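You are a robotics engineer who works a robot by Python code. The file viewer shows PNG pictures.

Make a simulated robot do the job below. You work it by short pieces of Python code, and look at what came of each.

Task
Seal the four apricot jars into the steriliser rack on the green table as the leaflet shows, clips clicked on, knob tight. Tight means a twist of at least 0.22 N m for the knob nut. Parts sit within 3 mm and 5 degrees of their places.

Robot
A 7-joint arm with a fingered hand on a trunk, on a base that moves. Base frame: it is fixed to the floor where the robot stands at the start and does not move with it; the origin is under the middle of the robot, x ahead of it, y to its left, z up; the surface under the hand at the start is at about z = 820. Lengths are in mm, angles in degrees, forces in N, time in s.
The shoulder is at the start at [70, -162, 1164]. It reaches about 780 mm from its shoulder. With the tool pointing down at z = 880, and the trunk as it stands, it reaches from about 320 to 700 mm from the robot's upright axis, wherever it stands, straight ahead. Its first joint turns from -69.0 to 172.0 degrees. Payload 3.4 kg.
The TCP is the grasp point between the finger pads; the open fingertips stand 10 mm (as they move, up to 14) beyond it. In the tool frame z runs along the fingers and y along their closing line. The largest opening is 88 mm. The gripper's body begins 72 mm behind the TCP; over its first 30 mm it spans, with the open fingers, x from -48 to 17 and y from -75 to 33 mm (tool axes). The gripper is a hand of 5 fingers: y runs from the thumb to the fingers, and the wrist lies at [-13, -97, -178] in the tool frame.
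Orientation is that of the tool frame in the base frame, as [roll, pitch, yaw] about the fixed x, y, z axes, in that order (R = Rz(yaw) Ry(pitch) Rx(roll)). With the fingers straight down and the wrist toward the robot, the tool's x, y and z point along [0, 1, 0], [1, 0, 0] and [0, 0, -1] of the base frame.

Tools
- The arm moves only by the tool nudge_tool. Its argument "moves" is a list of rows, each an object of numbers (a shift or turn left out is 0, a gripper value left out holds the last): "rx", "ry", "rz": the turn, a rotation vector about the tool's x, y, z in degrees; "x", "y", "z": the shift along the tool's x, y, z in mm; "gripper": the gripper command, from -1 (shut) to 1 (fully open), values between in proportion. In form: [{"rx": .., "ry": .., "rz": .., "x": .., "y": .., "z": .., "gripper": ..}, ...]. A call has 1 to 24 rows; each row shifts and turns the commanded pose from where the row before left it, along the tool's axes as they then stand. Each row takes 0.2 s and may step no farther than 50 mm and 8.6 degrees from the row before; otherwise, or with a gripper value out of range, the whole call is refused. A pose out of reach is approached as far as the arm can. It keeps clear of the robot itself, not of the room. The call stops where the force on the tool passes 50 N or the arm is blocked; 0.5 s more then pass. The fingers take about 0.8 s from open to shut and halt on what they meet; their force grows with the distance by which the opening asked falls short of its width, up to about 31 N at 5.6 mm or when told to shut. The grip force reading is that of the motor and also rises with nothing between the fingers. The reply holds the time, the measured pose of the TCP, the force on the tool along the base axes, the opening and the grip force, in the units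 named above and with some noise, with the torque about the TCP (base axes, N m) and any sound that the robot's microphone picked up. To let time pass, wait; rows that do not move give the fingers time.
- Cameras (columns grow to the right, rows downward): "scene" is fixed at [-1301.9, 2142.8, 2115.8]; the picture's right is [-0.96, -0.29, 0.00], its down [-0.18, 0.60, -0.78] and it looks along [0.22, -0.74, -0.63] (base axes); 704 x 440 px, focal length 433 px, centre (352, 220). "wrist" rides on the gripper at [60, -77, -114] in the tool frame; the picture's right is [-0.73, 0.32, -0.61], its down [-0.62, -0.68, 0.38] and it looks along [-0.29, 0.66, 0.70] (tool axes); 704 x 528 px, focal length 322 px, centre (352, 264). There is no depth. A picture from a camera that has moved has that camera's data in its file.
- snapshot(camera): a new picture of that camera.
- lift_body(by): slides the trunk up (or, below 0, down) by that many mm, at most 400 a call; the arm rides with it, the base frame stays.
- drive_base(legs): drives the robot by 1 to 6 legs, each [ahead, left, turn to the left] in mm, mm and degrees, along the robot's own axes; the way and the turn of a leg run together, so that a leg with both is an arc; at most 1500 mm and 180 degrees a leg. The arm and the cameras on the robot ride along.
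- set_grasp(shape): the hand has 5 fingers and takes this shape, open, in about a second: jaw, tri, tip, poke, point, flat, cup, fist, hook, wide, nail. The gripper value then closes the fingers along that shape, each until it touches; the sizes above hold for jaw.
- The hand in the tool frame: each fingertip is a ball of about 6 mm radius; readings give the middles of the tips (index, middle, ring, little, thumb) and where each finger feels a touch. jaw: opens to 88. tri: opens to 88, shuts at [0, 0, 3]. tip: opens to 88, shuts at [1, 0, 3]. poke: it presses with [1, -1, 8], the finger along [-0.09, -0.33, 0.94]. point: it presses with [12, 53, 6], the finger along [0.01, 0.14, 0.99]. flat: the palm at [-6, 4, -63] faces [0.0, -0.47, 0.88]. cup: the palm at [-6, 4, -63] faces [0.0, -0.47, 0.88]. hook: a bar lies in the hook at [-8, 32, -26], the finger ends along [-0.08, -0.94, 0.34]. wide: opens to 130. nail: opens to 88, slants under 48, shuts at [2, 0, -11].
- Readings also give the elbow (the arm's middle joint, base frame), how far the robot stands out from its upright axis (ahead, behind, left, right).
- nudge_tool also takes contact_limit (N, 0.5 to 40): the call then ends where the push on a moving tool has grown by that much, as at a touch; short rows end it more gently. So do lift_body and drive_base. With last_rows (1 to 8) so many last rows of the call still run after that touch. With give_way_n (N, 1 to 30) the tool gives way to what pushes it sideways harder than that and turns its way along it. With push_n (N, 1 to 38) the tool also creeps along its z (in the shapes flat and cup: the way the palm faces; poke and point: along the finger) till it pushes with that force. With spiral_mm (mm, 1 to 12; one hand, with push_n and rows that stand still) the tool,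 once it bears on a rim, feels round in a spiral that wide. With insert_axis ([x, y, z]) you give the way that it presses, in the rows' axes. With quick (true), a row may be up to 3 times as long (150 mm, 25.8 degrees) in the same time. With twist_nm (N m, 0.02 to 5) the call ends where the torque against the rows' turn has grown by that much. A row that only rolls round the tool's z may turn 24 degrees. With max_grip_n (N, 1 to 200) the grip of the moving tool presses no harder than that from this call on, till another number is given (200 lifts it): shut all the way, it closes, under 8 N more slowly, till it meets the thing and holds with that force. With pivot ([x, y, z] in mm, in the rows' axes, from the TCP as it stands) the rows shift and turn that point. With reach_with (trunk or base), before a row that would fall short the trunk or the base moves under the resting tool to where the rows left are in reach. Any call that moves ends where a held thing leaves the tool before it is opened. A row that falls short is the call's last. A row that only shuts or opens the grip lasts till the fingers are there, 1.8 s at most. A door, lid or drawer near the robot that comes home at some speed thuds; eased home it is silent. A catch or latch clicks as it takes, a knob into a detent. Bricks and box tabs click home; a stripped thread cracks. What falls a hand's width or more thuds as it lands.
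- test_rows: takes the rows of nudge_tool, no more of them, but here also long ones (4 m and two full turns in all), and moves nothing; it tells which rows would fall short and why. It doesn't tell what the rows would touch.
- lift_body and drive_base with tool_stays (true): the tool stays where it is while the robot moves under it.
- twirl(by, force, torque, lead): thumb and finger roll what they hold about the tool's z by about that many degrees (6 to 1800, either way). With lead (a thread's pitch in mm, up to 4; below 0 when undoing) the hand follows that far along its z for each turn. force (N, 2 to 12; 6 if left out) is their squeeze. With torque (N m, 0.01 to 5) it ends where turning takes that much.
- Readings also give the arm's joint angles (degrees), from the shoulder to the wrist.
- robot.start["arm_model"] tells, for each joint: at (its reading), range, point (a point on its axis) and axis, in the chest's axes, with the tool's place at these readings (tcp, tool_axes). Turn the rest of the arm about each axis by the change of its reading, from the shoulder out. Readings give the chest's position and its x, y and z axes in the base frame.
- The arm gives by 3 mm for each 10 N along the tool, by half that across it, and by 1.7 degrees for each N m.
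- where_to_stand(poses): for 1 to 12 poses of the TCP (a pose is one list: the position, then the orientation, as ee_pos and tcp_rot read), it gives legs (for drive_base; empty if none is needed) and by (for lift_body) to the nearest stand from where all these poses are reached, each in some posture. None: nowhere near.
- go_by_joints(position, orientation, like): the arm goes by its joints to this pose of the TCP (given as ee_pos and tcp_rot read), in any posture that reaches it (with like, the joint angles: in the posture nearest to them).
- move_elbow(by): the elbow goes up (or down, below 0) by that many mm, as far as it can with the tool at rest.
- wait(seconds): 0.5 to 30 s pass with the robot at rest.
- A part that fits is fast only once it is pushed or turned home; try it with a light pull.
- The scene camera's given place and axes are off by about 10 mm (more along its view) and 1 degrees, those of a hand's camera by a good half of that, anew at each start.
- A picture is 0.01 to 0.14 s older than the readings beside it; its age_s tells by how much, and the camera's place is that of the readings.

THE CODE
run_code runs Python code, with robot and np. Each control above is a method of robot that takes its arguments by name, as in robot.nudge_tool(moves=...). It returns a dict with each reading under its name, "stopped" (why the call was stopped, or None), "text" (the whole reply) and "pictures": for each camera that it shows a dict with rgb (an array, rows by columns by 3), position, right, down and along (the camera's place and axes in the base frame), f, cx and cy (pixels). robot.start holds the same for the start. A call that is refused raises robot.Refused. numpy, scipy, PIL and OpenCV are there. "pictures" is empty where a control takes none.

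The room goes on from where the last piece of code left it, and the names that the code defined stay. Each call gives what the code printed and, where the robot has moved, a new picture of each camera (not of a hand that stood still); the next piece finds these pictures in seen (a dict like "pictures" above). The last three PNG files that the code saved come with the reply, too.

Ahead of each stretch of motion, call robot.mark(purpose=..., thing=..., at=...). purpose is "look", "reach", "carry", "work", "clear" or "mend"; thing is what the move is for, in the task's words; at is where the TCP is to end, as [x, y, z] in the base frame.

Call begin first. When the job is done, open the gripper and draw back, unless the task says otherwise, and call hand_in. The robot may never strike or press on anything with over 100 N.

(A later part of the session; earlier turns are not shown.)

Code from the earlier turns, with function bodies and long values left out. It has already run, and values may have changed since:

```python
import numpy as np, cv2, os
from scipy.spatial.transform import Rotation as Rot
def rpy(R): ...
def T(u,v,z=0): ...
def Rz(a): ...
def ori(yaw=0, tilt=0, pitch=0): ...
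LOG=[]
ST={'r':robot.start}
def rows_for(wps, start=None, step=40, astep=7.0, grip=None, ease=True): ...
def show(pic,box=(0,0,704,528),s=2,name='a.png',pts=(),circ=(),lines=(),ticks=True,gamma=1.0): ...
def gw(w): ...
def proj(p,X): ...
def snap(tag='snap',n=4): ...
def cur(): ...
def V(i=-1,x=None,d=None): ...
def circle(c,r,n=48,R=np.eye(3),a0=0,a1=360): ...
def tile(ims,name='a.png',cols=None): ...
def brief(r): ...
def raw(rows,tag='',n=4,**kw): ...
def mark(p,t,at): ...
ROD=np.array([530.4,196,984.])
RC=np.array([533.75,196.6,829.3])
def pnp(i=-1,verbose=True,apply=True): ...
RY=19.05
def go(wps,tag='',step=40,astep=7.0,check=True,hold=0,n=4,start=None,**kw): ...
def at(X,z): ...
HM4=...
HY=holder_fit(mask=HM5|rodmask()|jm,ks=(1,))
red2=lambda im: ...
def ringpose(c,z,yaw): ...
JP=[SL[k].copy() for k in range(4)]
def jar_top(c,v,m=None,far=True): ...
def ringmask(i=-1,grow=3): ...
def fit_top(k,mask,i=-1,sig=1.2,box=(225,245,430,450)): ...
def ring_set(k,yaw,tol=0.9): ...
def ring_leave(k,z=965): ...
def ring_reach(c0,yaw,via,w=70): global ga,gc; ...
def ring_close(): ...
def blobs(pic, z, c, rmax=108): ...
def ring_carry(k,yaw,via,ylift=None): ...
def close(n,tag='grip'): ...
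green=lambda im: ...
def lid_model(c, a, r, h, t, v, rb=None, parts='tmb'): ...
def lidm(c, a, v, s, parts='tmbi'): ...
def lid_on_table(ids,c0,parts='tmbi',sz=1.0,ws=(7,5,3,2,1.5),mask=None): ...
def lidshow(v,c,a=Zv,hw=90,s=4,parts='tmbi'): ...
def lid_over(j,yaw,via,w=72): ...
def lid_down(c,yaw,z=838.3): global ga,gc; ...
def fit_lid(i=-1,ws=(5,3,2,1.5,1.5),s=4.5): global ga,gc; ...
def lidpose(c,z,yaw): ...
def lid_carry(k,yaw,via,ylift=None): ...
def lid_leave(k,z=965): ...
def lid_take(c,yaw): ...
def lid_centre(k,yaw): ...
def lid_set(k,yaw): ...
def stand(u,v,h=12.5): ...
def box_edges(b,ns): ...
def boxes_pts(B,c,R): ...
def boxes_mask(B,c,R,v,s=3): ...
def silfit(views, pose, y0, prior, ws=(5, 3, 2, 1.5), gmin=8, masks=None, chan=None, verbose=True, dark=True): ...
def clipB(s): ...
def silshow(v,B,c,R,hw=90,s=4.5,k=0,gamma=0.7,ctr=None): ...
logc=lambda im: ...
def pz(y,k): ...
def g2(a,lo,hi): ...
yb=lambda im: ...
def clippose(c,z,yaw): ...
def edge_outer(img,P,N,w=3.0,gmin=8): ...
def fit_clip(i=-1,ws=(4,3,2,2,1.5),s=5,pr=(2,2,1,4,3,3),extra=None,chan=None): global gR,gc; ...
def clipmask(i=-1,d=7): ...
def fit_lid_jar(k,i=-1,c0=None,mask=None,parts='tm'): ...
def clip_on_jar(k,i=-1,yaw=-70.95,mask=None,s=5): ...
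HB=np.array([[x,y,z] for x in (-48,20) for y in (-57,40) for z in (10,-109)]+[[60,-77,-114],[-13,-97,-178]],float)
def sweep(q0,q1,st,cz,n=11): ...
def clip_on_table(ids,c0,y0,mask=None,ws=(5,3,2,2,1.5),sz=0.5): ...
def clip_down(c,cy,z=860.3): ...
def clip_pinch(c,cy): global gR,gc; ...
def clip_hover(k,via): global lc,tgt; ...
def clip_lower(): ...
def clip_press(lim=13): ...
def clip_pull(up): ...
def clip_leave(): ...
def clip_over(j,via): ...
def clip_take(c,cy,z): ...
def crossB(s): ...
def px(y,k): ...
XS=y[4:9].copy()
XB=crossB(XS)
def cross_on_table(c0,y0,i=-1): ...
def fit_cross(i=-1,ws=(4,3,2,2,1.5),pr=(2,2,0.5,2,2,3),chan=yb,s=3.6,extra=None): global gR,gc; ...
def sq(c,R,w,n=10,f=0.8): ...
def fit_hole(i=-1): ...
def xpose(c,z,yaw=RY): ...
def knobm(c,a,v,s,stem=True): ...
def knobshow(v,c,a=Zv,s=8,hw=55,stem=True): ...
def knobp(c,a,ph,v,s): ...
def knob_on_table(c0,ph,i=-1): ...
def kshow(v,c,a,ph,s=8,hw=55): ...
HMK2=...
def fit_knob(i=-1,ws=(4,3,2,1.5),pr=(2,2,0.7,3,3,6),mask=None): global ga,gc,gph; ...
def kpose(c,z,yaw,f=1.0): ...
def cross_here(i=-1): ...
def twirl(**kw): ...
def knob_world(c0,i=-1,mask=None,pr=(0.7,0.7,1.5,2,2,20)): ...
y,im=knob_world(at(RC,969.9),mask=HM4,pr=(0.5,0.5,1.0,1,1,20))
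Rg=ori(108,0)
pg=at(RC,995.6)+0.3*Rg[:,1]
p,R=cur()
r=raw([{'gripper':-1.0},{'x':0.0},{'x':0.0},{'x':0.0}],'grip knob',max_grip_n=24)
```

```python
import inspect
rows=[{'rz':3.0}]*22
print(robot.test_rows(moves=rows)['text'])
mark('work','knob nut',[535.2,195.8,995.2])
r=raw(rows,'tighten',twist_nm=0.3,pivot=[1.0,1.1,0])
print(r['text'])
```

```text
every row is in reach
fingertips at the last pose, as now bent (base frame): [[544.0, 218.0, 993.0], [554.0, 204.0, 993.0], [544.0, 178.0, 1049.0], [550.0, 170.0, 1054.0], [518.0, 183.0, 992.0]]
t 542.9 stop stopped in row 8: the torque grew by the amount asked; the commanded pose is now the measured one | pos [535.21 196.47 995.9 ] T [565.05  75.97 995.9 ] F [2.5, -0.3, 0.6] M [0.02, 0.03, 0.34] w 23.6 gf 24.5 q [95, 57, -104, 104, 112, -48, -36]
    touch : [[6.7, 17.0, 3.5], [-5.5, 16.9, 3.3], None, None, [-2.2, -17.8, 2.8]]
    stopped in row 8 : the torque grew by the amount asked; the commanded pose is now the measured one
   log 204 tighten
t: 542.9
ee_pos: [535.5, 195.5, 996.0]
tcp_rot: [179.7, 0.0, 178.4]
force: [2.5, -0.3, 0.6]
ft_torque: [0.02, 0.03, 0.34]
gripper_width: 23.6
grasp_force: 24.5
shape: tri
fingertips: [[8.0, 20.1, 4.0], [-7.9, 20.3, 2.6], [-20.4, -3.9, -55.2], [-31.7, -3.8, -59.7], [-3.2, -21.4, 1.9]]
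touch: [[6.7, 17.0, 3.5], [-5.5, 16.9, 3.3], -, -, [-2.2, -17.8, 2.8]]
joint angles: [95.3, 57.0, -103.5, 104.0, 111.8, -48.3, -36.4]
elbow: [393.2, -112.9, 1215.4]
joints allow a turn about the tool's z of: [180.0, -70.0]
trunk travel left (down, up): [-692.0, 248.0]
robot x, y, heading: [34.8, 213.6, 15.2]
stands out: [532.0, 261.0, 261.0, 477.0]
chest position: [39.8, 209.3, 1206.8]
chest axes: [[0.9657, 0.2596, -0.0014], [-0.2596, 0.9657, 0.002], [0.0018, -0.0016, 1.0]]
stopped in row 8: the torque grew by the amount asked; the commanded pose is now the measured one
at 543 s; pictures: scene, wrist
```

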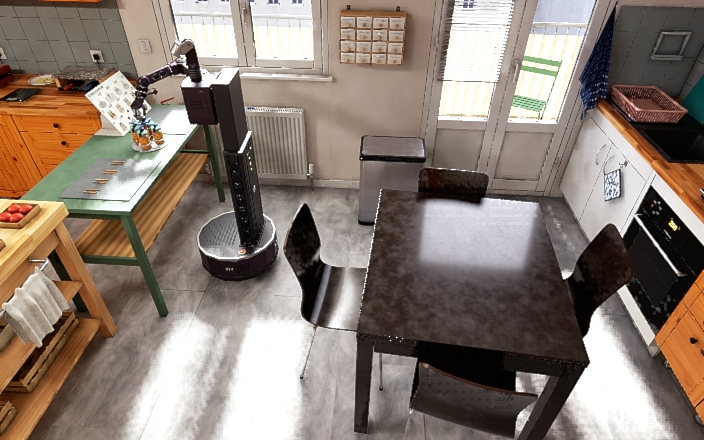

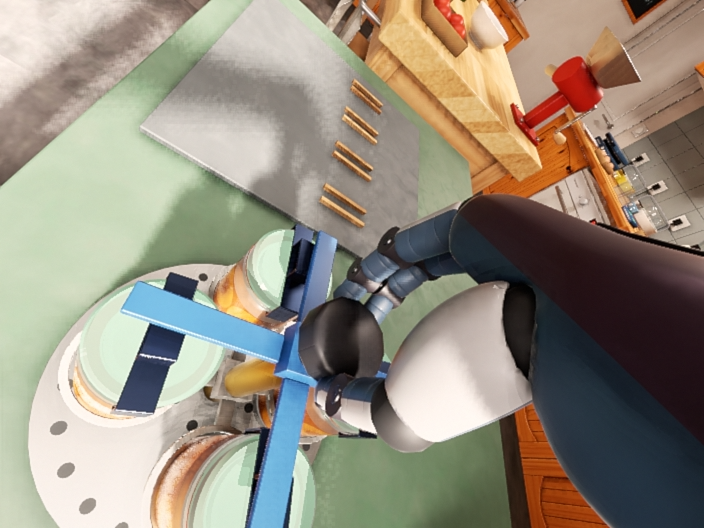

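```python
d=pnp()
print(LOG[-2]['d'], LOG[-3]['d'])
try:
    y,im=knob_world(at(RC,969.5))
    tile([im]) if False else None
except Exception as e:
    print('err',e)
```

```text
pnp n 4 d [-0.87 -0.07 -0.01 -0.01  0.02 -0.04] med 0.02 max 0.03
[0. 0. 0. 0. 0. 0.] [ 0.01  0.13  0.39  0.01  0.02 -0.09]
knob [0.06 0.11 0.32] tilt [-0.56  0.36] ph 23.5 e 0.19 32
at 543 s; pictures: none, as the robot has not moved
```

```python
for i in range(185,len(LOG)):
    r_=LOG[i]['r']; print(i,LOG[i]['tag'],r_.get('ft_torque'),r_.get('force'),r_.get('grasp_force'),r_.get('gripper_width'))
r=robot.wait(seconds=0.5); ST['r']=r; print(r['text'])
```

```text
185 on stud [-0.02, -0.04, -0.01] [0.2, -0.3, -1.2] 10.1 19.4
186 seat cross [-0.04, -0.04, 0.03] [-1.4, -0.9, -1.0] 9.7 18.8
187 open [0.0, 0.05, 0.01] [-0.2, -0.4, 1.3] 0.0 38.9
188 up [0.0, -0.02, 0.01] [1.0, -0.1, 0.3] 0.0 38.2
189 tip [-0.02, 0.0, 0.01] [-0.9, 1.0, -0.2] 0.0 80.9
190 over knob [0.01, 0.02, 0.0] [-1.0, -1.2, -0.5] 0.0 53.3
191 at knob [-0.03, -0.02, 0.01] [0.9, 0.2, 0.2] 0.0 53.3
192 grip knob [0.02, 0.02, 0.0] [-0.8, -0.6, -0.2] 5.4 30.6
193 knob over stud [-0.01, -0.01, 0.0] [0.2, 0.8, -0.4] 5.4 29.3
194 centre [0.02, 0.01, 0.0] [0.6, 0.3, 0.7] 6.0 29.2
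195 knob on stud [0.03, -0.02, 0.0] [-0.7, 0.2, -1.2] 6.0 29.2
196 twirl [-0.05, 0.0, -0.01] [-0.5, 0.2, 0.2] 0.0 38.0
197 twirl [-0.01, 0.01, 0.01] [-0.7, -0.4, 0.5] 0.1 41.8
198 lower tips [0.02, 0.05, -0.01] [0.6, -0.5, 0.0] 0.0 41.8
199 twirl [-0.01, -0.01, -0.02] [-1.0, 0.9, 0.3] 0.0 42.0
200 turn back [0.02, 0.02, -0.02] [-0.3, -1.2, -0.6] 0.0 53.0
201 tri [0.01, -0.01, 0.01] [0.1, -0.7, -1.2] 0.1 87.0
202 at knob [-0.01, 0.0, 0.0] [-0.3, 0.3, 0.8] 0.0 50.1
203 grip knob [0.05, 0.01, -0.07] [0.8, 1.4, -0.1] 23.6 24.6
204 tighten [0.02, 0.03, 0.34] [2.5, -0.3, 0.6] 24.5 23.6
t: 543.4
ee_pos: [535.8, 195.6, 996.0]
tcp_rot: [179.7, 0.1, 178.4]
force: [2.3, 1.2, 0.5]
mean force: [2.63, 0.03, -0.11]
ft_torque: [0.0, -0.02, 0.36]
gripper_width: 23.6
grasp_force: 24.0
shape: tri
fingertips: [[7.8, 19.9, 2.7], [-7.9, 20.3, 2.6], [-20.4, -3.9, -55.2], [-31.7, -3.8, -59.7], [-2.7, -21.0, 2.5]]
touch: [[7.3, 16.5, 4.1], [-6.4, 17.5, 3.4], -, -, [-1.0, -17.6, 2.2]]
joint angles: [95.3, 57.0, -103.5, 104.0, 111.8, -48.3, -36.4]
elbow: [393.2, -112.9, 1215.4]
trunk travel left (down, up): [-692.0, 248.0]
robot x, y, heading: [34.8, 213.6, 15.2]
stands out: [532.0, 261.0, 261.0, 477.0]
chest position: [40.0, 209.4, 1206.8]
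chest axes: [[0.9657, 0.2596, -0.0015], [-0.2596, 0.9657, 0.002], [0.0019, -0.0015, 1.0]]
at 543 s; pictures: scene, wrist
```

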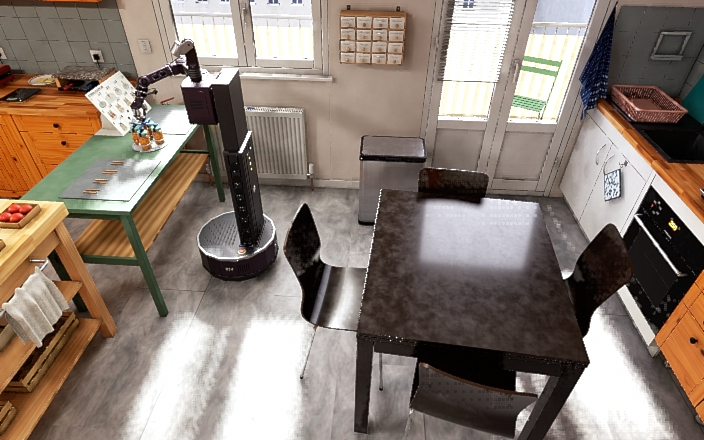

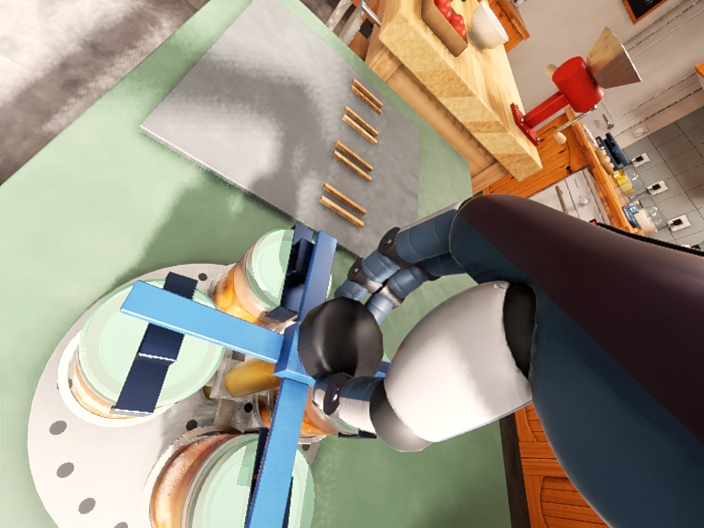

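```python
snap('held')
p,R=cur(); print(p,R.round(2))
camT=np.array([60,-77,-114.]); ax=np.array([[-0.73,0.32,-0.61],[-0.62,-0.68,0.38],[-0.29,0.66,0.70]])
def pj(P,R,X):
    c=P+R@camT; A=(R@ax.T).T; d=(np.array(X)-c)@A.T; return (np.array([352,264])+322*d[:2]/d[2]).round(), round(d[2])
for P in ([535,196,1045],[480,196,1060],[450,196,1060],[430,170,1060],[430,220,1060],[400,180,1060],[450,150,1070],T(470,200,1060)):
    P=np.array(P,float); print(P.round(),[pj(P,R,X) for X in [at(RC,999)]+[at(JP[k],930) for k in range(4)]])
```

```text
[535.48 196.55 995.89] [[-1.    0.03  0.  ]
 [ 0.03  1.    0.01]
 [-0.    0.01 -1.  ]]
[ 535.  196. 1045.] [(array([298., 344.]), 180), (array([322., 378.]), 259), (array([266., 287.]), 260), (array([153., 346.]), 196), (array([228., 466.]), 196)]
[ 480.  196. 1060.] [(array([354., 393.]), 208), (array([361., 411.]), 286), (array([309., 328.]), 288), (array([222., 392.]), 224), (array([289., 497.]), 223)]
[ 450.  196. 1060.] [(array([387., 415.]), 217), (array([384., 426.]), 296), (array([334., 346.]), 297), (array([258., 412.]), 233), (array([322., 513.]), 233)]
[ 430.  170. 1060.] [(array([414., 392.]), 240), (array([405., 408.]), 319), (array([358., 334.]), 320), (array([295., 391.]), 256), (array([353., 483.]), 256)]
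[ 430.  220. 1060.] [(array([400., 466.]), 207), (array([394., 464.]), 286), (array([342., 381.]), 287), (array([265., 459.]), 224), (array([332., 565.]), 223)]
[ 400.  180. 1060.] [(array([438., 424.]), 243), (array([423., 432.]), 322), (array([377., 358.]), 323), (array([319., 420.]), 259), (array([377., 512.]), 259)]
[ 450.  150. 1070.] [(array([391., 357.]), 254), (array([388., 381.]), 333), (array([344., 310.]), 334), (array([280., 358.]), 270), (array([335., 445.]), 270)]
[ 416.  297. 1060.] [(array([390., 648.]), 161), (array([386., 585.]), 240), (array([324., 486.]), 241), (array([220., 623.]), 178), (array([304., 756.]), 177)]
at 543 s; pictures: none, as the robot has not moved
```

```python
p,R=cur()
PF=np.array([495,145,1105.])
print([pj(PF,R,X) for X in [at(RC,999)]+[at(JP[k],930) for k in range(4)]])
rows=[{'gripper':gw(58)}]+rows_for([(p+[0,0,12],R,gw(58),12),(p+[0,0,45],R,gw(62),33),(PF,R,1.0,35)],start=(p,R))
t=robot.test_rows(moves=rows); print(len(rows),t['text'])
if 'every row is in reach' in t['text']:
    mark('clear','knob nut',PF)
    r=raw(rows,'draw back',n=8); ST['tgt']=None
```

```text
[(array([325., 332.]), 268), (array([337., 360.]), 347), (array([295., 292.]), 348), (array([223., 334.]), 284), (array([276., 417.]), 284)]
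7 every row is in reach
fingertips at the last pose, as now bent (base frame): [[485.0, 166.0, 1102.0], [501.0, 165.0, 1102.0], [513.0, 141.0, 1160.0], [523.0, 140.0, 1164.0], [494.0, 125.0, 1103.0]]
t 546.1 stop None | pos [ 492.71  145.47 1104.44] T [ 512.51   35.38 1104.44] F [0.2, 0.8, -0.1] M [-0.03, 0.0, -0.04] w 87.9 gf 0.1 q [110, 69, -99, 114, 119, -64, -31]
   log 206 draw back
at 546 s; pictures: scene, wrist
```

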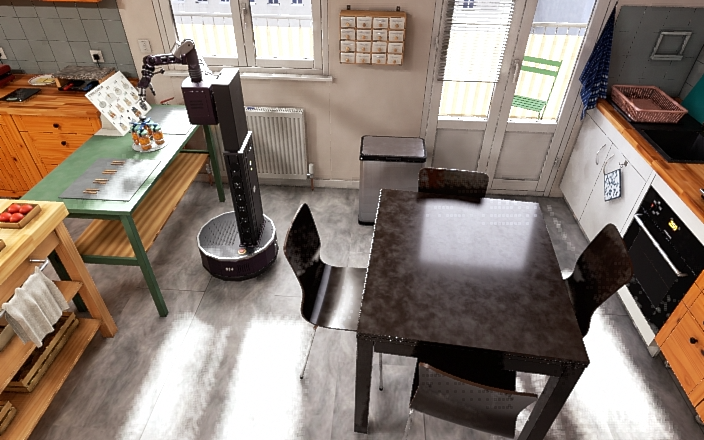

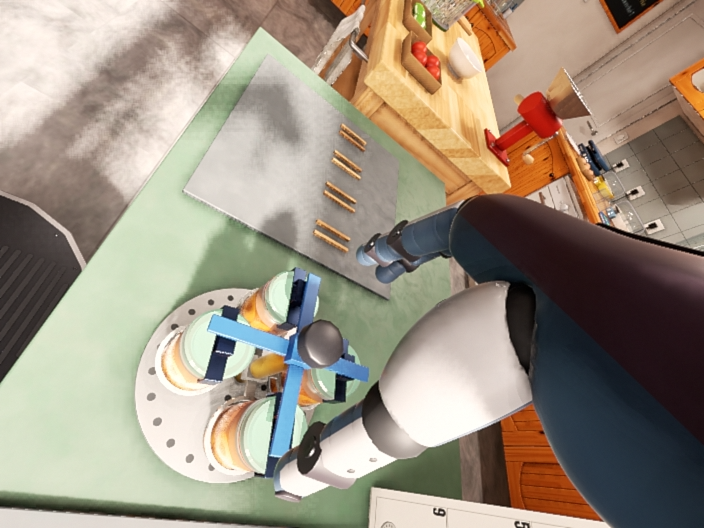

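```python
pnp()
y,im=knob_world(at(RC,969.5),mask=HM4)
try:
    yc=silfit([V(-1)],lambda y,k:(XB,y[:3],Rz(y[3])@Rot.from_rotvec([y[4],y[5],0],degrees=True).as_matrix()),[533.9,197.0,956.2,18.7,0,0],[1,1,0.5,2,1,1],masks=[HM4],chan=yb,gmin=4,ws=(4,3,2,1.5)); print('cross',yc[:3]-at(RC,956),yc[3:])
except Exception as e: print('cross err',e)
ims=[]
for k in range(4):
    try: ims.append(clip_on_jar(k,mask=HM4))
    except Exception as e: print(k,'err',e)
show(V(-1),(120,250,400,510),s=4,name='final.png',ticks=False)
tile(ims+[im],'fits.png',cols=3)
sc=robot.snapshot(camera='scene')['pictures']['scene']
show(sc,(40,40,230,220),s=5,name='scene.png',ticks=False)
```

```text
pnp n 7 d [-0.29 -0.24  0.27 -0.01  0.02 -0.02] med 0.02 max 0.03
knob [-0.06 -0.16  1.16] tilt [-0.82 -0.04] ph 25.7 e 0.21 56
fit [533.68, 196.49, 956.4, 14.16, 0.41, 0.51] sd [0.13, 0.15, 0.3, 0.08, 0.17, 0.21] n 166 med 0.24
cross [-0.07 -0.11  0.4 ] [14.16  0.41  0.51]
fit [591.17, 215.71, 918.86, -71.39, 0.26, 0.18] sd [0.47, 0.39, 0.65, 0.44, 0.71, 0.45] n 109 med 0.3
clip on jar 0 [-0.4  -0.74  0.86] yaw -71.4 tilt [0.26 0.18]
fit [512.55, 254.64, 918.25, -71.98, -0.97, 0.11] sd [0.26, 0.37, 0.54, 0.21, 0.57, 0.38] n 169 med 0.23
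clip on jar 1 [-1.23 -0.2   0.25] yaw -72.0 tilt [-0.97  0.11]
fit [475.95, 176.97, 917.92, -71.53, 0.02, -0.09] sd [0.14, 0.15, 0.4, 0.15, 0.36, 0.4] n 169 med 0.2
clip on jar 2 [ 0.73  0.96 -0.08] yaw -71.5 tilt [ 0.02 -0.09]
fit [553.76, 138.94, 917.27, -68.63, -1.47, 3.95] sd [0.3, 0.14, 0.42, 0.29, 0.72, 0.31] n 117 med 0.28
clip on jar 3 [ 0.54  0.56 -0.73] yaw -68.6 tilt [-1.47  3.95]
at 546 s; pictures: final.png, scene.png
```

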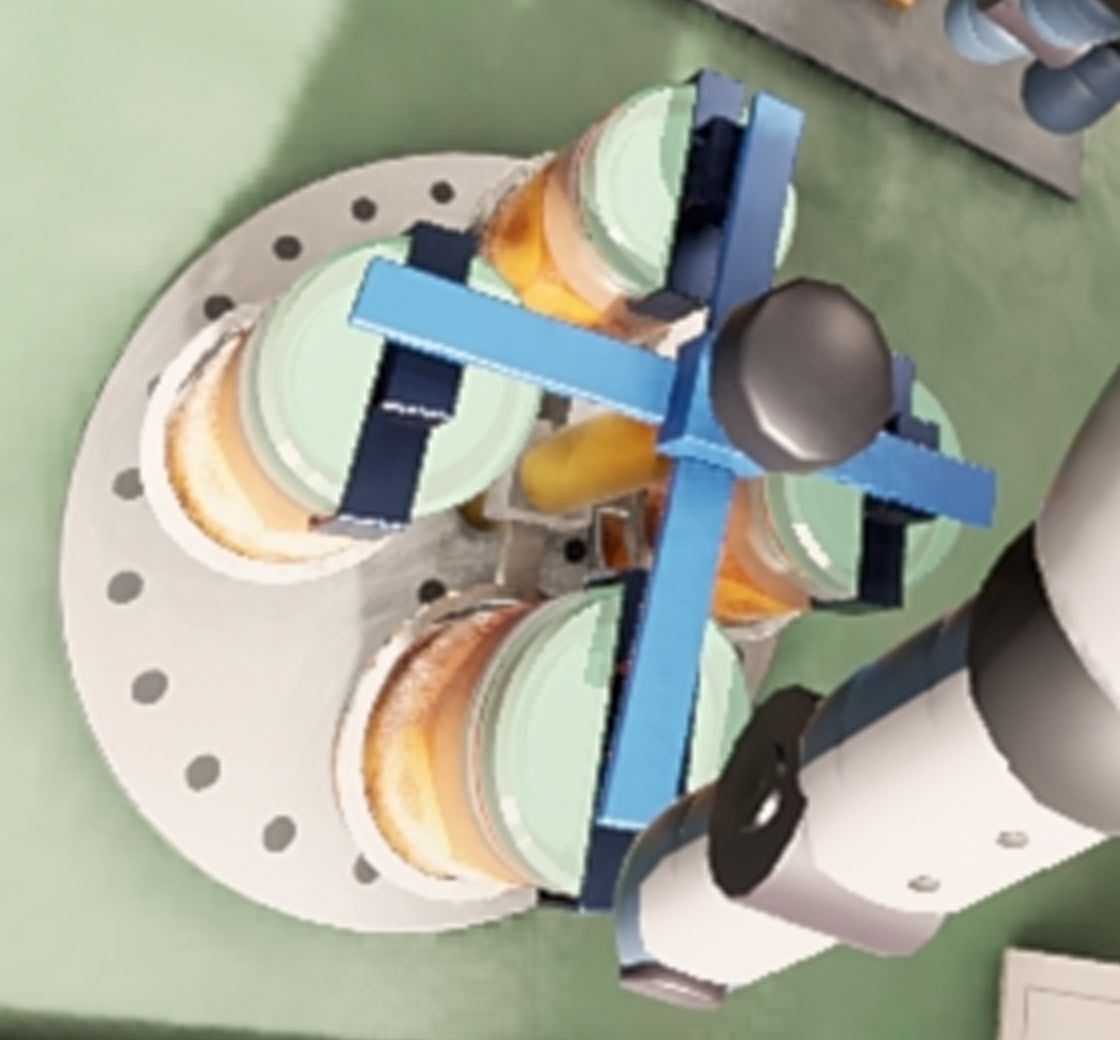

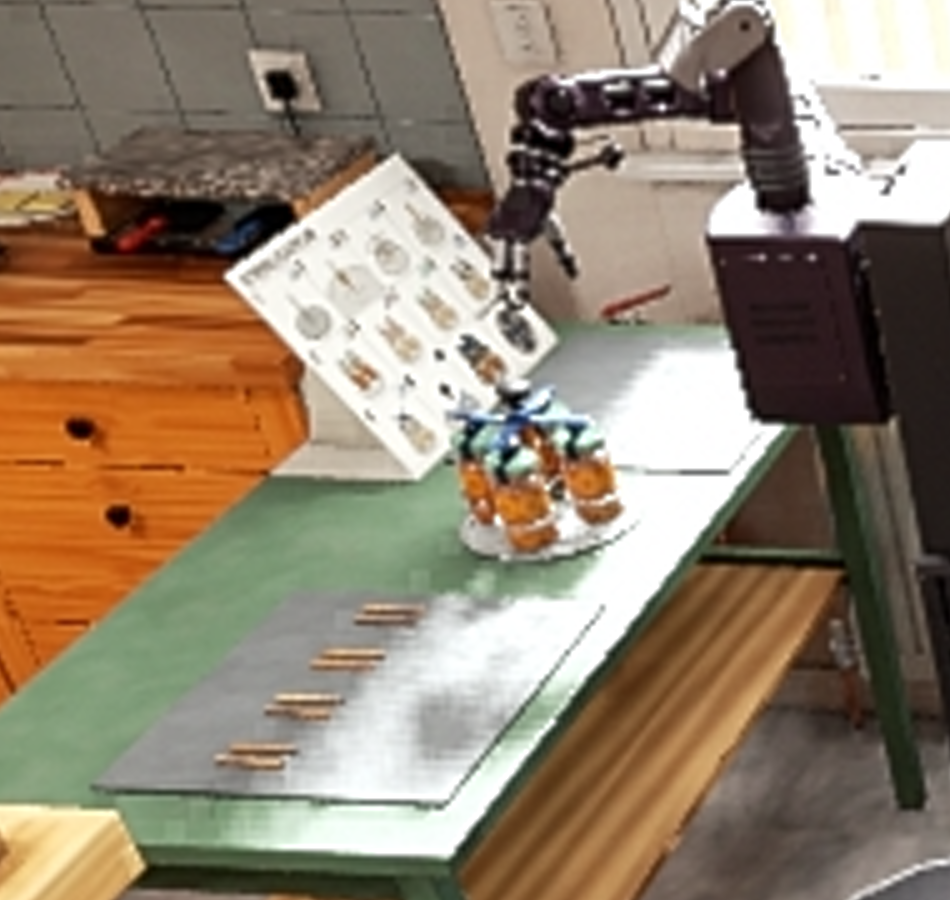

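```python
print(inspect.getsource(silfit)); print(XB)
def cross_at(i,mask,yaw0):
    km=np.zeros((528,704),np.uint8); X=np.vstack([circle(at(RC,970+z),r_,24) for z,r_ in ((0,9.5),(16,20),(29,20))]); cv2.fillConvexPoly(km,cv2.convexHull(proj(V(i),X).astype(np.int32)),1)
    y=silfit([V(i)],lambda y,k:(XB,y[:3],Rz(y[3])@Rot.from_rotvec([y[4],y[5],0],degrees=True).as_matrix()),[533.9,196.8,956.2,yaw0,0,0],[1,1,0.5,3,1,1],masks=[mask|cv2.dilate(km,np.ones((5,5),np.uint8))],chan=yb,gmin=4,ws=(6,4,3,2,1.5))
    return y
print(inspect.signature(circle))
for i in (188,194,195,196,197,198,199,200,201,202,203,204,205,206):
    print(i,LOG[i]['tag'])
    pnp(i)
    for y0 in (18.8,14.5):
        try: cross_at(i,HM4 if i in (188,200,201,206) else HMK2,y0)
        except Exception as e: print('err',e)
```

```text
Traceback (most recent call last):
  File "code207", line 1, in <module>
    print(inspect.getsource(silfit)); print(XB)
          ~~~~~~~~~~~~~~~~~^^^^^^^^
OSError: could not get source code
at 546 s; pictures: none, as the robot has not moved
```

```python
print(XB)
def cross_at(i,mask,yaw0):
    km=np.zeros((528,704),np.uint8); X=np.vstack([circle(at(RC,970+z),r_,24,np.eye(3)) for z,r_ in ((0,9.5),(16,20),(29,20))]); cv2.fillConvexPoly(km,cv2.convexHull(proj(V(i),X).astype(np.int32)),1)
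    y=silfit([V(i)],lambda y,k:(XB,y[:3],Rz(y[3])@Rot.from_rotvec([y[4],y[5],0],degrees=True).as_matrix()),[533.9,196.8,956.2,yaw0,0,0],[1,1,0.5,3,1,1],masks=[mask|cv2.dilate(km,np.ones((5,5),np.uint8))],chan=yb,gmin=4,ws=(6,4,3,2,1.5))
    return y
for i in (188,194,195,196,197,198,199,200,201,202,203,204,205,206):
    print(i,LOG[i]['tag'])
    pnp(i)
    for y0 in (18.8,14.5):
        try: cross_at(i,HM4 if i in (188,200,201,206) else HMK2,y0)
        except Exception as e: print('err',e)
```

```text
[((np.float64(-11.78624840372849), np.float64(-11.78624840372849), 0), (np.float64(11.78624840372849), np.float64(11.78624840372849), np.float64(13.482037239095808)), (10, 10, 5)), ((np.float64(11.78624840372849), np.float64(-6.717837743527305), 0), (np.float64(79.72965451969915), np.float64(6.717837743527305), np.float64(3.4000008067165366)), (20, 5, 0)), ((np.float64(-6.717837743527305), np.float64(11.78624840372849), 0), (np.float64(6.717837743527305), np.float64(79.72965451969915), np.float64(3.4000008067165366)), (5, 20, 0)), ((np.float64(-79.72965451969915), np.float64(-6.717837743527305), 0), (np.float64(-11.78624840372849), np.float64(6.717837743527305), np.float64(3.4000008067165366)), (20, 5, 0)), ((np.float64(-6.717837743527305), np.float64(-79.72965451969915), 0), (np.float64(6.717837743527305), np.float64(-11.78624840372849), np.float64(3.4000008067165366)), (5, 20, 0))]
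188 up
pnp n 6 d [-0.3  -0.18  0.05  0.03  0.01 -0.06] med 0.07 max 0.1
fit [533.9, 197.11, 956.16, 18.68, 0.01, 0.04] sd [0.1, 0.05, 0.25, 0.07, 0.28, 0.19] n 109 med 0.25
fit [533.9, 197.11, 956.17, 18.67, -0.0, 0.05] sd [0.1, 0.05, 0.25, 0.07, 0.28, 0.19] n 109 med 0.25
194 centre
pnp n 5 d [-0.19 -0.13 -0.07  0.    0.04 -0.04] med 0.06 max 0.06
fit [533.91, 196.86, 956.31, 18.8, -0.05, 0.53] sd [0.04, 0.08, 0.14, 0.08, 0.16, 0.36] n 121 med 0.21
fit [533.91, 196.86, 956.31, 18.79, -0.06, 0.52] sd [0.04, 0.08, 0.14, 0.08, 0.16, 0.36] n 121 med 0.22
195 knob on stud
pnp n 5 d [ 0.09 -0.25  0.25  0.01  0.02 -0.03] med 0.03 max 0.06
fit [533.85, 196.89, 956.34, 18.75, -0.11, 0.39] sd [0.04, 0.08, 0.13, 0.08, 0.14, 0.31] n 120 med 0.18
fit [533.86, 196.9, 956.31, 18.75, -0.1, 0.37] sd [0.04, 0.08, 0.13, 0.08, 0.14, 0.31] n 119 med 0.18
196 twirl
pnp n 4 d [-0.37  0.13  0.33  0.01  0.01  0.01] med 0.03 max 0.04
fit [533.86, 196.91, 956.35, 18.88, 0.03, 0.62] sd [0.04, 0.08, 0.13, 0.08, 0.14, 0.32] n 120 med 0.22
fit [533.32, 198.56, 956.37, 18.26, -1.36, -0.49] sd [0.06, 0.11, 0.15, 0.08, 0.17, 0.5] n 98 med 0.25
197 twirl
pnp n 6 d [ 0.45  0.24  0.37  0.01 -0.    0.01] med 0.03 max 0.1
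fit [533.82, 196.61, 956.45, 15.49, 0.13, 1.35] sd [0.05, 0.07, 0.11, 0.07, 0.11, 0.38] n 120 med 0.24
fit [533.81, 196.6, 956.49, 15.47, 0.11, 1.28] sd [0.05, 0.07, 0.11, 0.07, 0.11, 0.38] n 121 med 0.25
198 lower tips
pnp n 6 d [ 0.22 -0.19  0.27 -0.    0.01 -0.04] med 0.06 max 0.22
fit [533.8, 196.56, 956.54, 15.57, 0.36, 1.86] sd [0.06, 0.07, 0.11, 0.07, 0.11, 0.4] n 115 med 0.24
fit [533.8, 196.56, 956.54, 15.57, 0.35, 1.86] sd [0.06, 0.07, 0.11, 0.07, 0.11, 0.4] n 115 med 0.24
199 twirl
pnp n 5 d [-0.58  0.02  0.86 -0.    0.01 -0.01] med 0.07 max 0.14
fit [533.72, 196.85, 956.12, 14.45, -0.3, 0.22] sd [0.09, 0.04, 0.12, 0.08, 0.29, 0.13] n 110 med 0.19
fit [533.72, 196.85, 956.12, 14.44, -0.31, 0.22] sd [0.09, 0.04, 0.12, 0.08, 0.29, 0.13] n 110 med 0.19
200 turn back
pnp n 7 d [ 0.34 -0.24  0.91  0.01  0.   -0.1 ] med 0.04 max 0.11
fit [533.86, 196.48, 956.06, 14.59, -0.07, 0.36] sd [0.05, 0.11, 0.22, 0.07, 0.18, 0.3] n 115 med 0.2
fit [533.86, 196.48, 956.07, 14.59, -0.08, 0.35] sd [0.05, 0.11, 0.22, 0.07, 0.18, 0.3] n 115 med 0.2
201 tri
pnp n 6 d [ 0.26 -0.06  0.79  0.01 -0.01 -0.05] med 0.06 max 0.09
fit [533.87, 196.56, 956.06, 14.57, -0.09, 0.39] sd [0.05, 0.1, 0.22, 0.07, 0.18, 0.28] n 113 med 0.18
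fit [533.87, 196.56, 956.06, 14.57, -0.09, 0.38] sd [0.05, 0.1, 0.22, 0.07, 0.18, 0.28] n 113 med 0.2
202 at knob
pnp n 6 d [ 0.01  0.14  0.39  0.01  0.02 -0.09] med 0.03 max 0.08
fit [533.92, 196.39, 956.09, 14.47, -0.19, 0.25] sd [0.05, 0.11, 0.18, 0.08, 0.18, 0.26] n 100 med 0.21
fit [533.92, 196.38, 956.09, 14.46, -0.2, 0.25] sd [0.05, 0.11, 0.18, 0.08, 0.18, 0.26] n 100 med 0.21
203 grip knob
pnp n 6 d [0.09 0.42 0.52 0.01 0.01 0.01] med 0.05 max 0.07
fit [533.87, 196.49, 956.03, 14.68, -0.16, 0.26] sd [0.05, 0.11, 0.18, 0.08, 0.18, 0.27] n 99 med 0.2
fit [533.87, 196.49, 956.03, 14.68, -0.17, 0.25] sd [0.05, 0.11, 0.18, 0.08, 0.18, 0.27] n 99 med 0.2
204 tighten
pnp n 4 d [-0.87 -0.07 -0.03 -0.01  0.02 -0.04] med 0.02 max 0.03
fit [533.7, 196.32, 956.21, 13.66, 0.07, 0.91] sd [0.04, 0.07, 0.11, 0.08, 0.14, 0.32] n 119 med 0.22
fit [533.7, 196.32, 956.21, 13.66, 0.06, 0.89] sd [0.04, 0.07, 0.11, 0.08, 0.14, 0.32] n 119 med 0.22
205 held
pnp n 5 d [-0.83 -0.15  0.01  0.    0.04 -0.04] med 0.04 max 0.06
fit [533.72, 196.22, 956.19, 13.56, 0.09, 0.94] sd [0.04, 0.07, 0.11, 0.08, 0.14, 0.32] n 119 med 0.24
fit [533.72, 196.22, 956.2, 13.56, 0.08, 0.93] sd [0.04, 0.07, 0.11, 0.08, 0.14, 0.32] n 119 med 0.25
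206 draw back
pnp n 7 d [-0.28 -0.23  0.26 -0.01  0.02 -0.02] med 0.02 max 0.04
fit [533.67, 196.51, 956.39, 14.14, 0.36, 0.49] sd [0.13, 0.16, 0.31, 0.08, 0.17, 0.21] n 148 med 0.22
fit [533.67, 196.51, 956.39, 14.13, 0.35, 0.47] sd [0.13, 0.16, 0.31, 0.08, 0.17, 0.21] n 148 med 0.21
at 546 s; pictures: none, as the robot has not moved
```

```python
for i in range(170,190): print(i,LOG[i]['tag'],LOG[i]['pe'].round(1))
def crop(i,X,hw=45,s=8,g=1.0):
    uv=proj(V(i),np.array(X,float)); x,y=int(uv[0]),int(uv[1]); return show(V(i),(x-hw,y-hw,x+hw,y+hw),s=s,name=None,ticks=False,gamma=g)
tile([crop(188,at(RC,970),50,6),crop(187,at(RC,970),50,6),crop(184,at(RC,975),50,6),crop(183,at(RC,975),50,6)],'a.png',cols=2)
tile([crop(206,at(RC,900),50,7),crop(205,at(RC,900),50,7),crop(200,at(RC,900),50,7),crop(188,at(RC,900),50,7)],'b.png',cols=2)
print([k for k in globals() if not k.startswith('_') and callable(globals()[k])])
```

```text
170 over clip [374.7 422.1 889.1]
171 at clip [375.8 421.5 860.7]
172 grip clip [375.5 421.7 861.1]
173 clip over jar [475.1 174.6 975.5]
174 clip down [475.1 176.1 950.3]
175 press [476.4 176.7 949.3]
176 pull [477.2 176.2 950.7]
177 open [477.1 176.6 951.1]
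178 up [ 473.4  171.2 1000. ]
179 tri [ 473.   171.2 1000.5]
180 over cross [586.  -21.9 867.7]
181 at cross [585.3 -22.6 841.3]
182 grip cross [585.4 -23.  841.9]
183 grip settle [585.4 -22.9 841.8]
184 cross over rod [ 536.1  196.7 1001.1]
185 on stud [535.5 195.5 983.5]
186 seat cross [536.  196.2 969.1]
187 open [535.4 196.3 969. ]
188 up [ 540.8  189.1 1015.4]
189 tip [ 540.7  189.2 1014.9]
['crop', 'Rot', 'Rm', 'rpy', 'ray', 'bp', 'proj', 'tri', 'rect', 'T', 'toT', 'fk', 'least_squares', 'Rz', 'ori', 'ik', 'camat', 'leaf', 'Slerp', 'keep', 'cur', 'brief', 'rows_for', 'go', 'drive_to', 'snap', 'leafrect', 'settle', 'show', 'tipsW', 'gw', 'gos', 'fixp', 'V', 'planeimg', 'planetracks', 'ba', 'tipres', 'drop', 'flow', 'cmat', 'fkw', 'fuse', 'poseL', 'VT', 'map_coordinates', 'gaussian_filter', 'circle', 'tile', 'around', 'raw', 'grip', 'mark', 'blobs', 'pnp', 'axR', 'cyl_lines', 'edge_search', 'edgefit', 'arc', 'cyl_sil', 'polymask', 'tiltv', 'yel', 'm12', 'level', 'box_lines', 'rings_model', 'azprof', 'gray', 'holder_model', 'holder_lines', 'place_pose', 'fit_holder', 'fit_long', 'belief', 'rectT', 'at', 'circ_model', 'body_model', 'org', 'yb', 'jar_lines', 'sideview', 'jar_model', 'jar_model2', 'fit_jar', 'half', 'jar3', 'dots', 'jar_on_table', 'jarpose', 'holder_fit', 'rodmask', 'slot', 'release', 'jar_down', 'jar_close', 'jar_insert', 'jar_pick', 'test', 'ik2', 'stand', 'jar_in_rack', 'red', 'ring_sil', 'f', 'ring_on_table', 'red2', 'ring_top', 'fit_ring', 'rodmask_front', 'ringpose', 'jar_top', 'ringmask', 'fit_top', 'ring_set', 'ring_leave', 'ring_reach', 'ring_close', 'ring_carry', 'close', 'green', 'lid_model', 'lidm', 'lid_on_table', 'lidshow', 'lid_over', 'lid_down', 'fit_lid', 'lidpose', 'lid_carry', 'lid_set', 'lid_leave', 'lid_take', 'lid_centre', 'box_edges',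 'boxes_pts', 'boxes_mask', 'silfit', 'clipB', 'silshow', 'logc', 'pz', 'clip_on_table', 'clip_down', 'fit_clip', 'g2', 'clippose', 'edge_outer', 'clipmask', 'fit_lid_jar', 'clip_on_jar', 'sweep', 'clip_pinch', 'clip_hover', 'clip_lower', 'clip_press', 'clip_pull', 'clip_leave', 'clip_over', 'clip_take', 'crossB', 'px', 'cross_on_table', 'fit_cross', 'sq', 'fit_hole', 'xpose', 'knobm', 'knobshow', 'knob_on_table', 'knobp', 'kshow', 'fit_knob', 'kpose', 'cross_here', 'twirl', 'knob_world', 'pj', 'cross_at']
at 546 s; pictures: a.png, b.png
```

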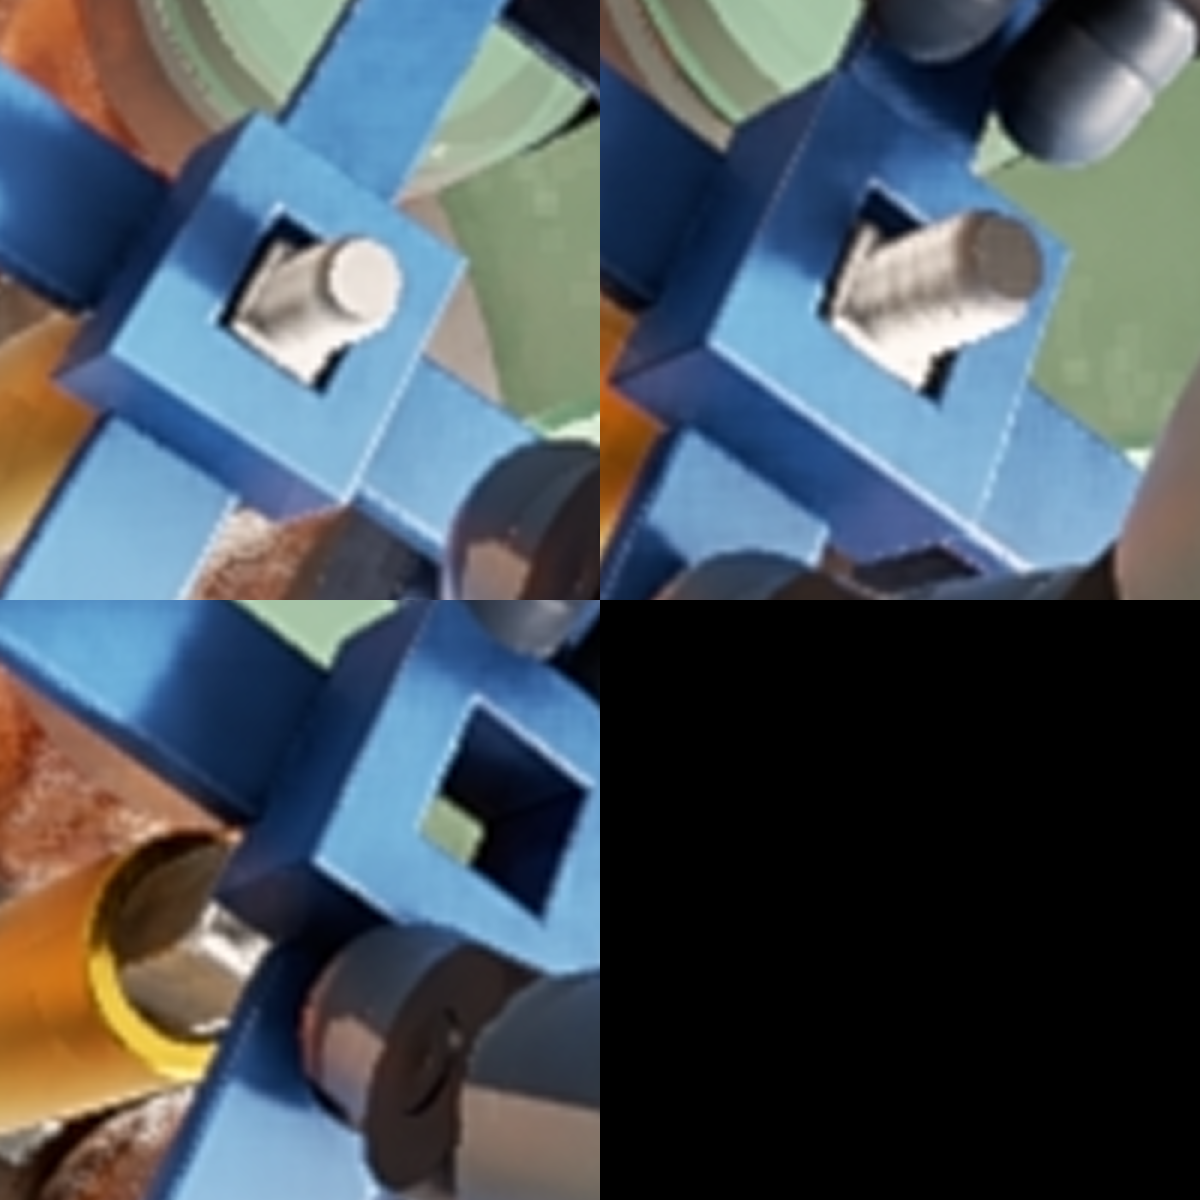

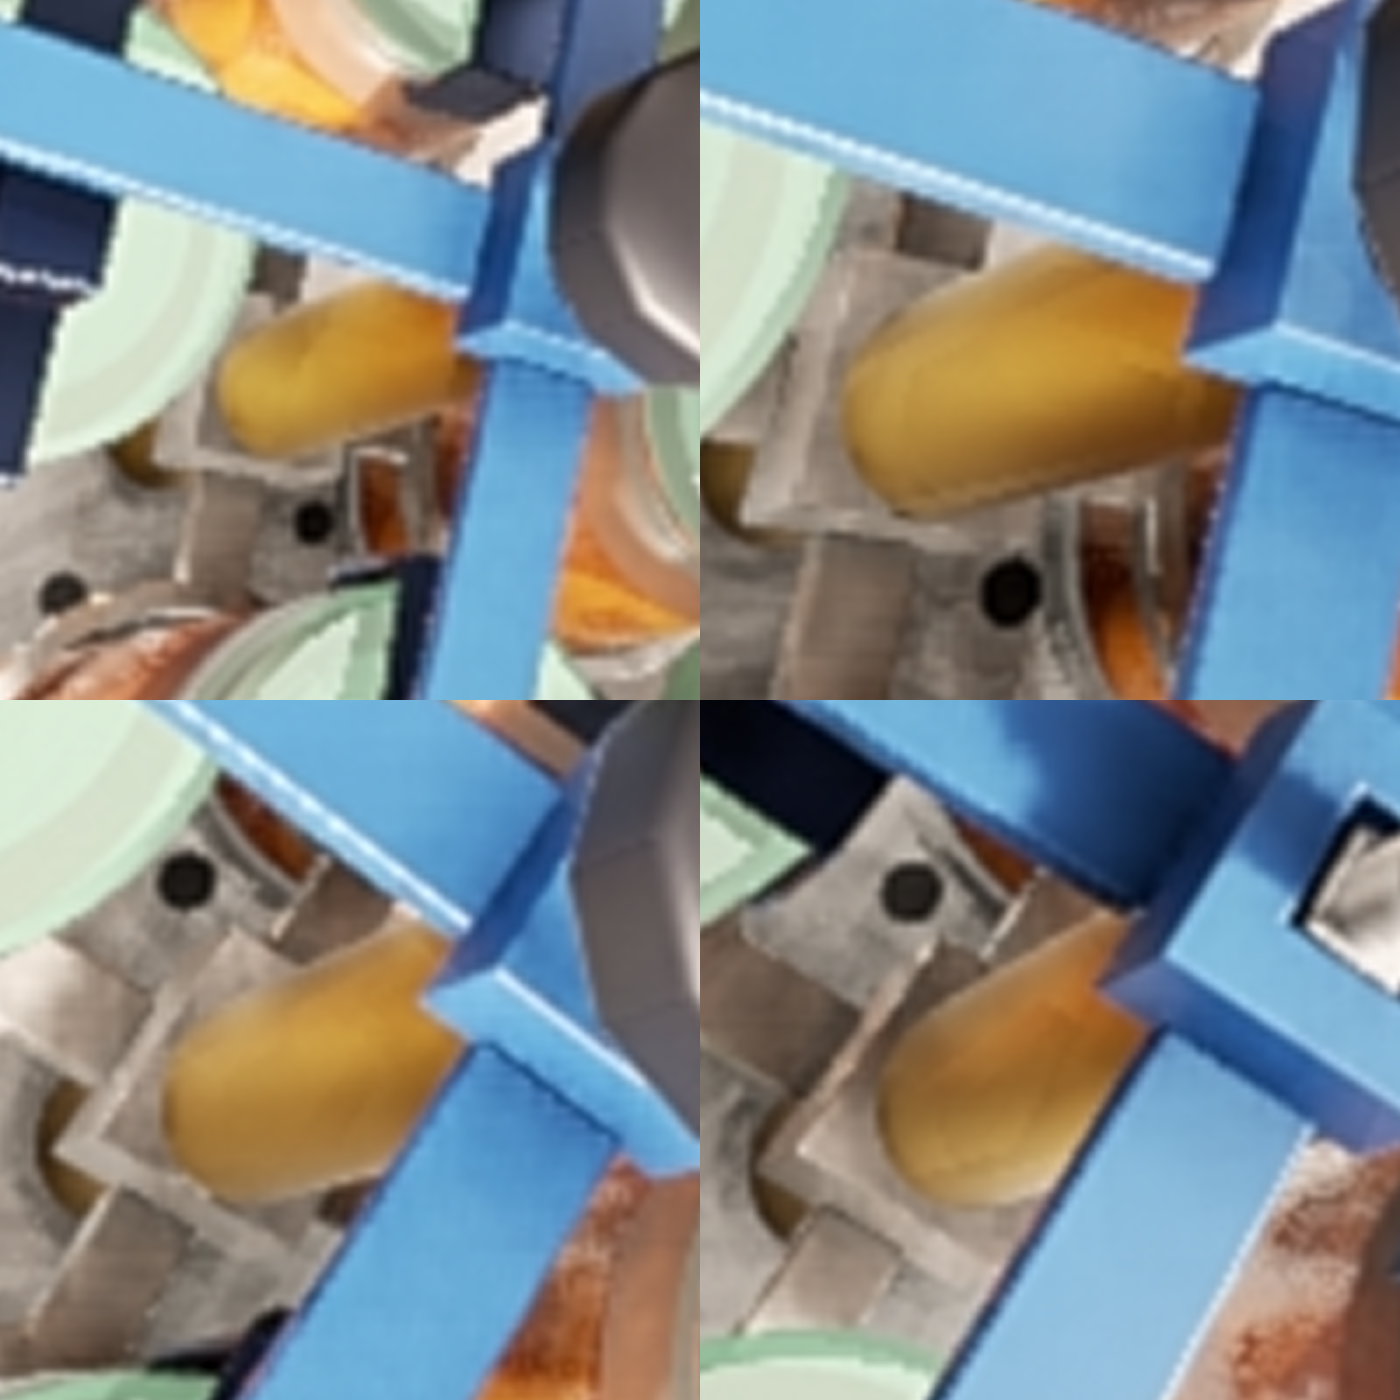

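```python
print('ROD',ROD,'RY',RY,'HY',HY,'XS',XS)
def rectR(i,z,hw=16,s=18,c=None,yaw=None):
    c=RC if c is None else c; Rr=Rz(RY if yaw is None else yaw); a=np.arange(-hw,hw,1/s); A,B=np.meshgrid(a,a)
    X=at(c,z)+A[...,None]*Rr[:,0]-B[...,None]*Rr[:,1]; uv=proj(V(i),X).astype(np.float32)
    im=cv2.remap(V(i)['rgb'],uv[...,0],uv[...,1],cv2.INTER_CUBIC)
    for t in range(-hw+1,hw):
        q=int((t+hw)*s); l=10 if t%5==0 else 4
        cv2.line(im,(q,0),(q,l),(255,255,0),1); cv2.line(im,(0,q),(l,q),(255,255,0),1)
    return im
pnp(187); 
tile([rectR(188,969.7),rectR(187,969.7),rectR(188,967.5),rectR(178,967.5)],'a.png',cols=2)
```

```text
ROD [530.4 196.  984. ] RY 19.05 HY [533.13 196.59 863.22  18.65] XS [23.57 13.48 79.73 13.44  3.4 ]
pnp n 5 d [-0.63  0.02  0.14  0.01  0.04 -0.04] med 0.09 max 0.13
at 546 s; pictures: a.png
```

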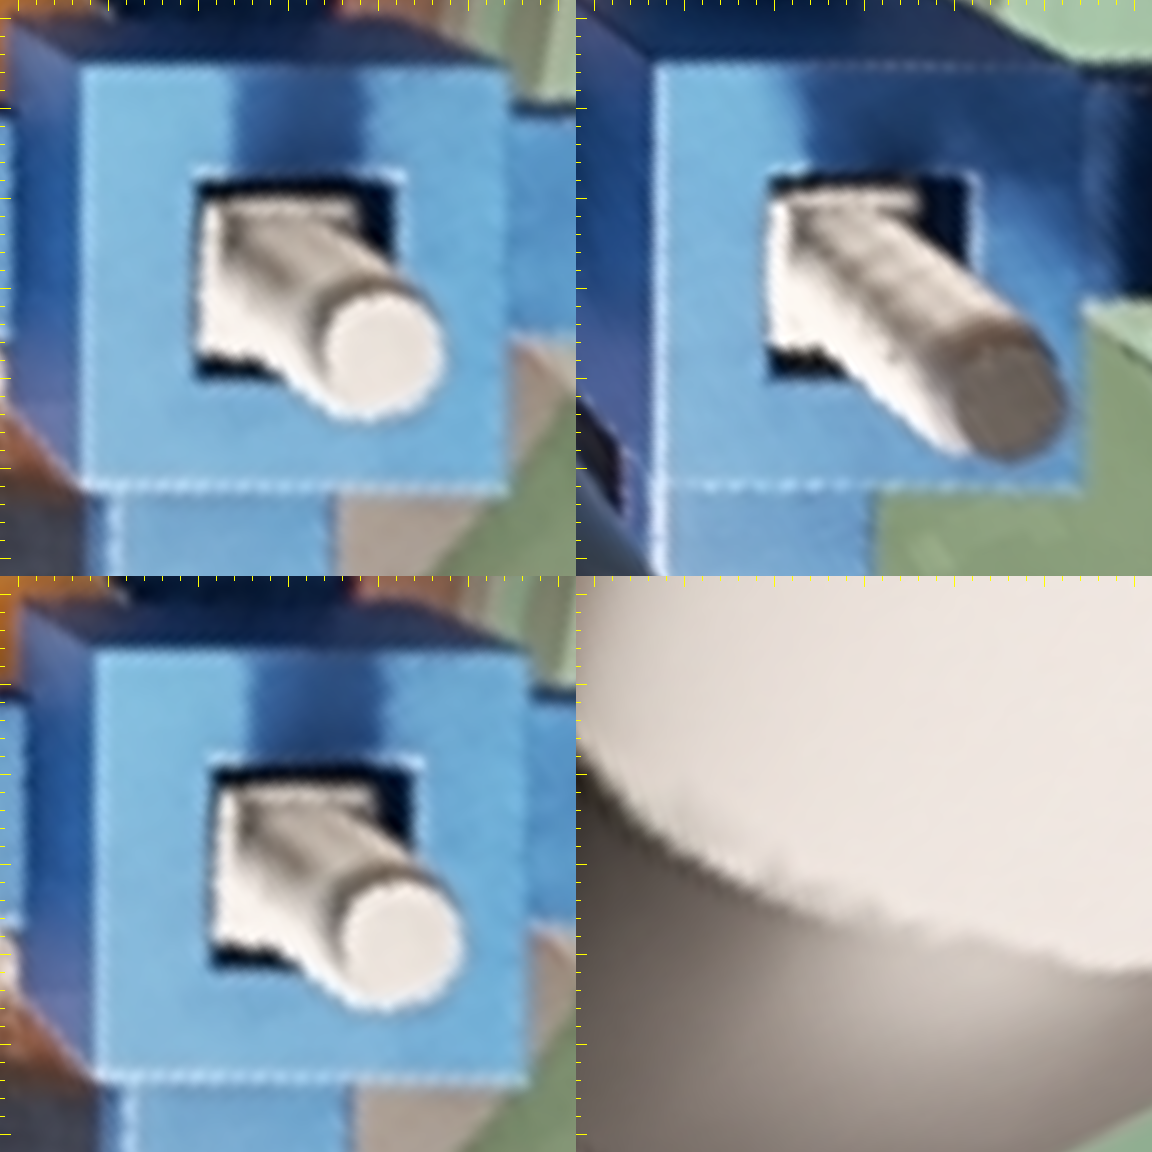

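```python
for i,L in enumerate(LOG):
    r_=L['r']; tc=r_.get('touch')
    if tc is not None and any(t is not None for t in tc[2:4]): print(i,L['tag'],r_.get('shape'),L['w'],'tips',np.array(L['tips'])[1:4].tolist(),'touch',tc[1:4])
for i in (201,202,203,206,180,181): print(i,LOG[i]['r'].get('shape'),LOG[i]['w'],LOG[i]['tips'].tolist())
print(HB)
print(ST['r']['text'])
```

```text
Traceback (most recent call last):
  File "code212", line 2, in <module>
    r_=L['r']; tc=r_.get('touch')
       ~^^^^^
KeyError: 'r'
at 546 s; pictures: none, as the robot has not moved
```

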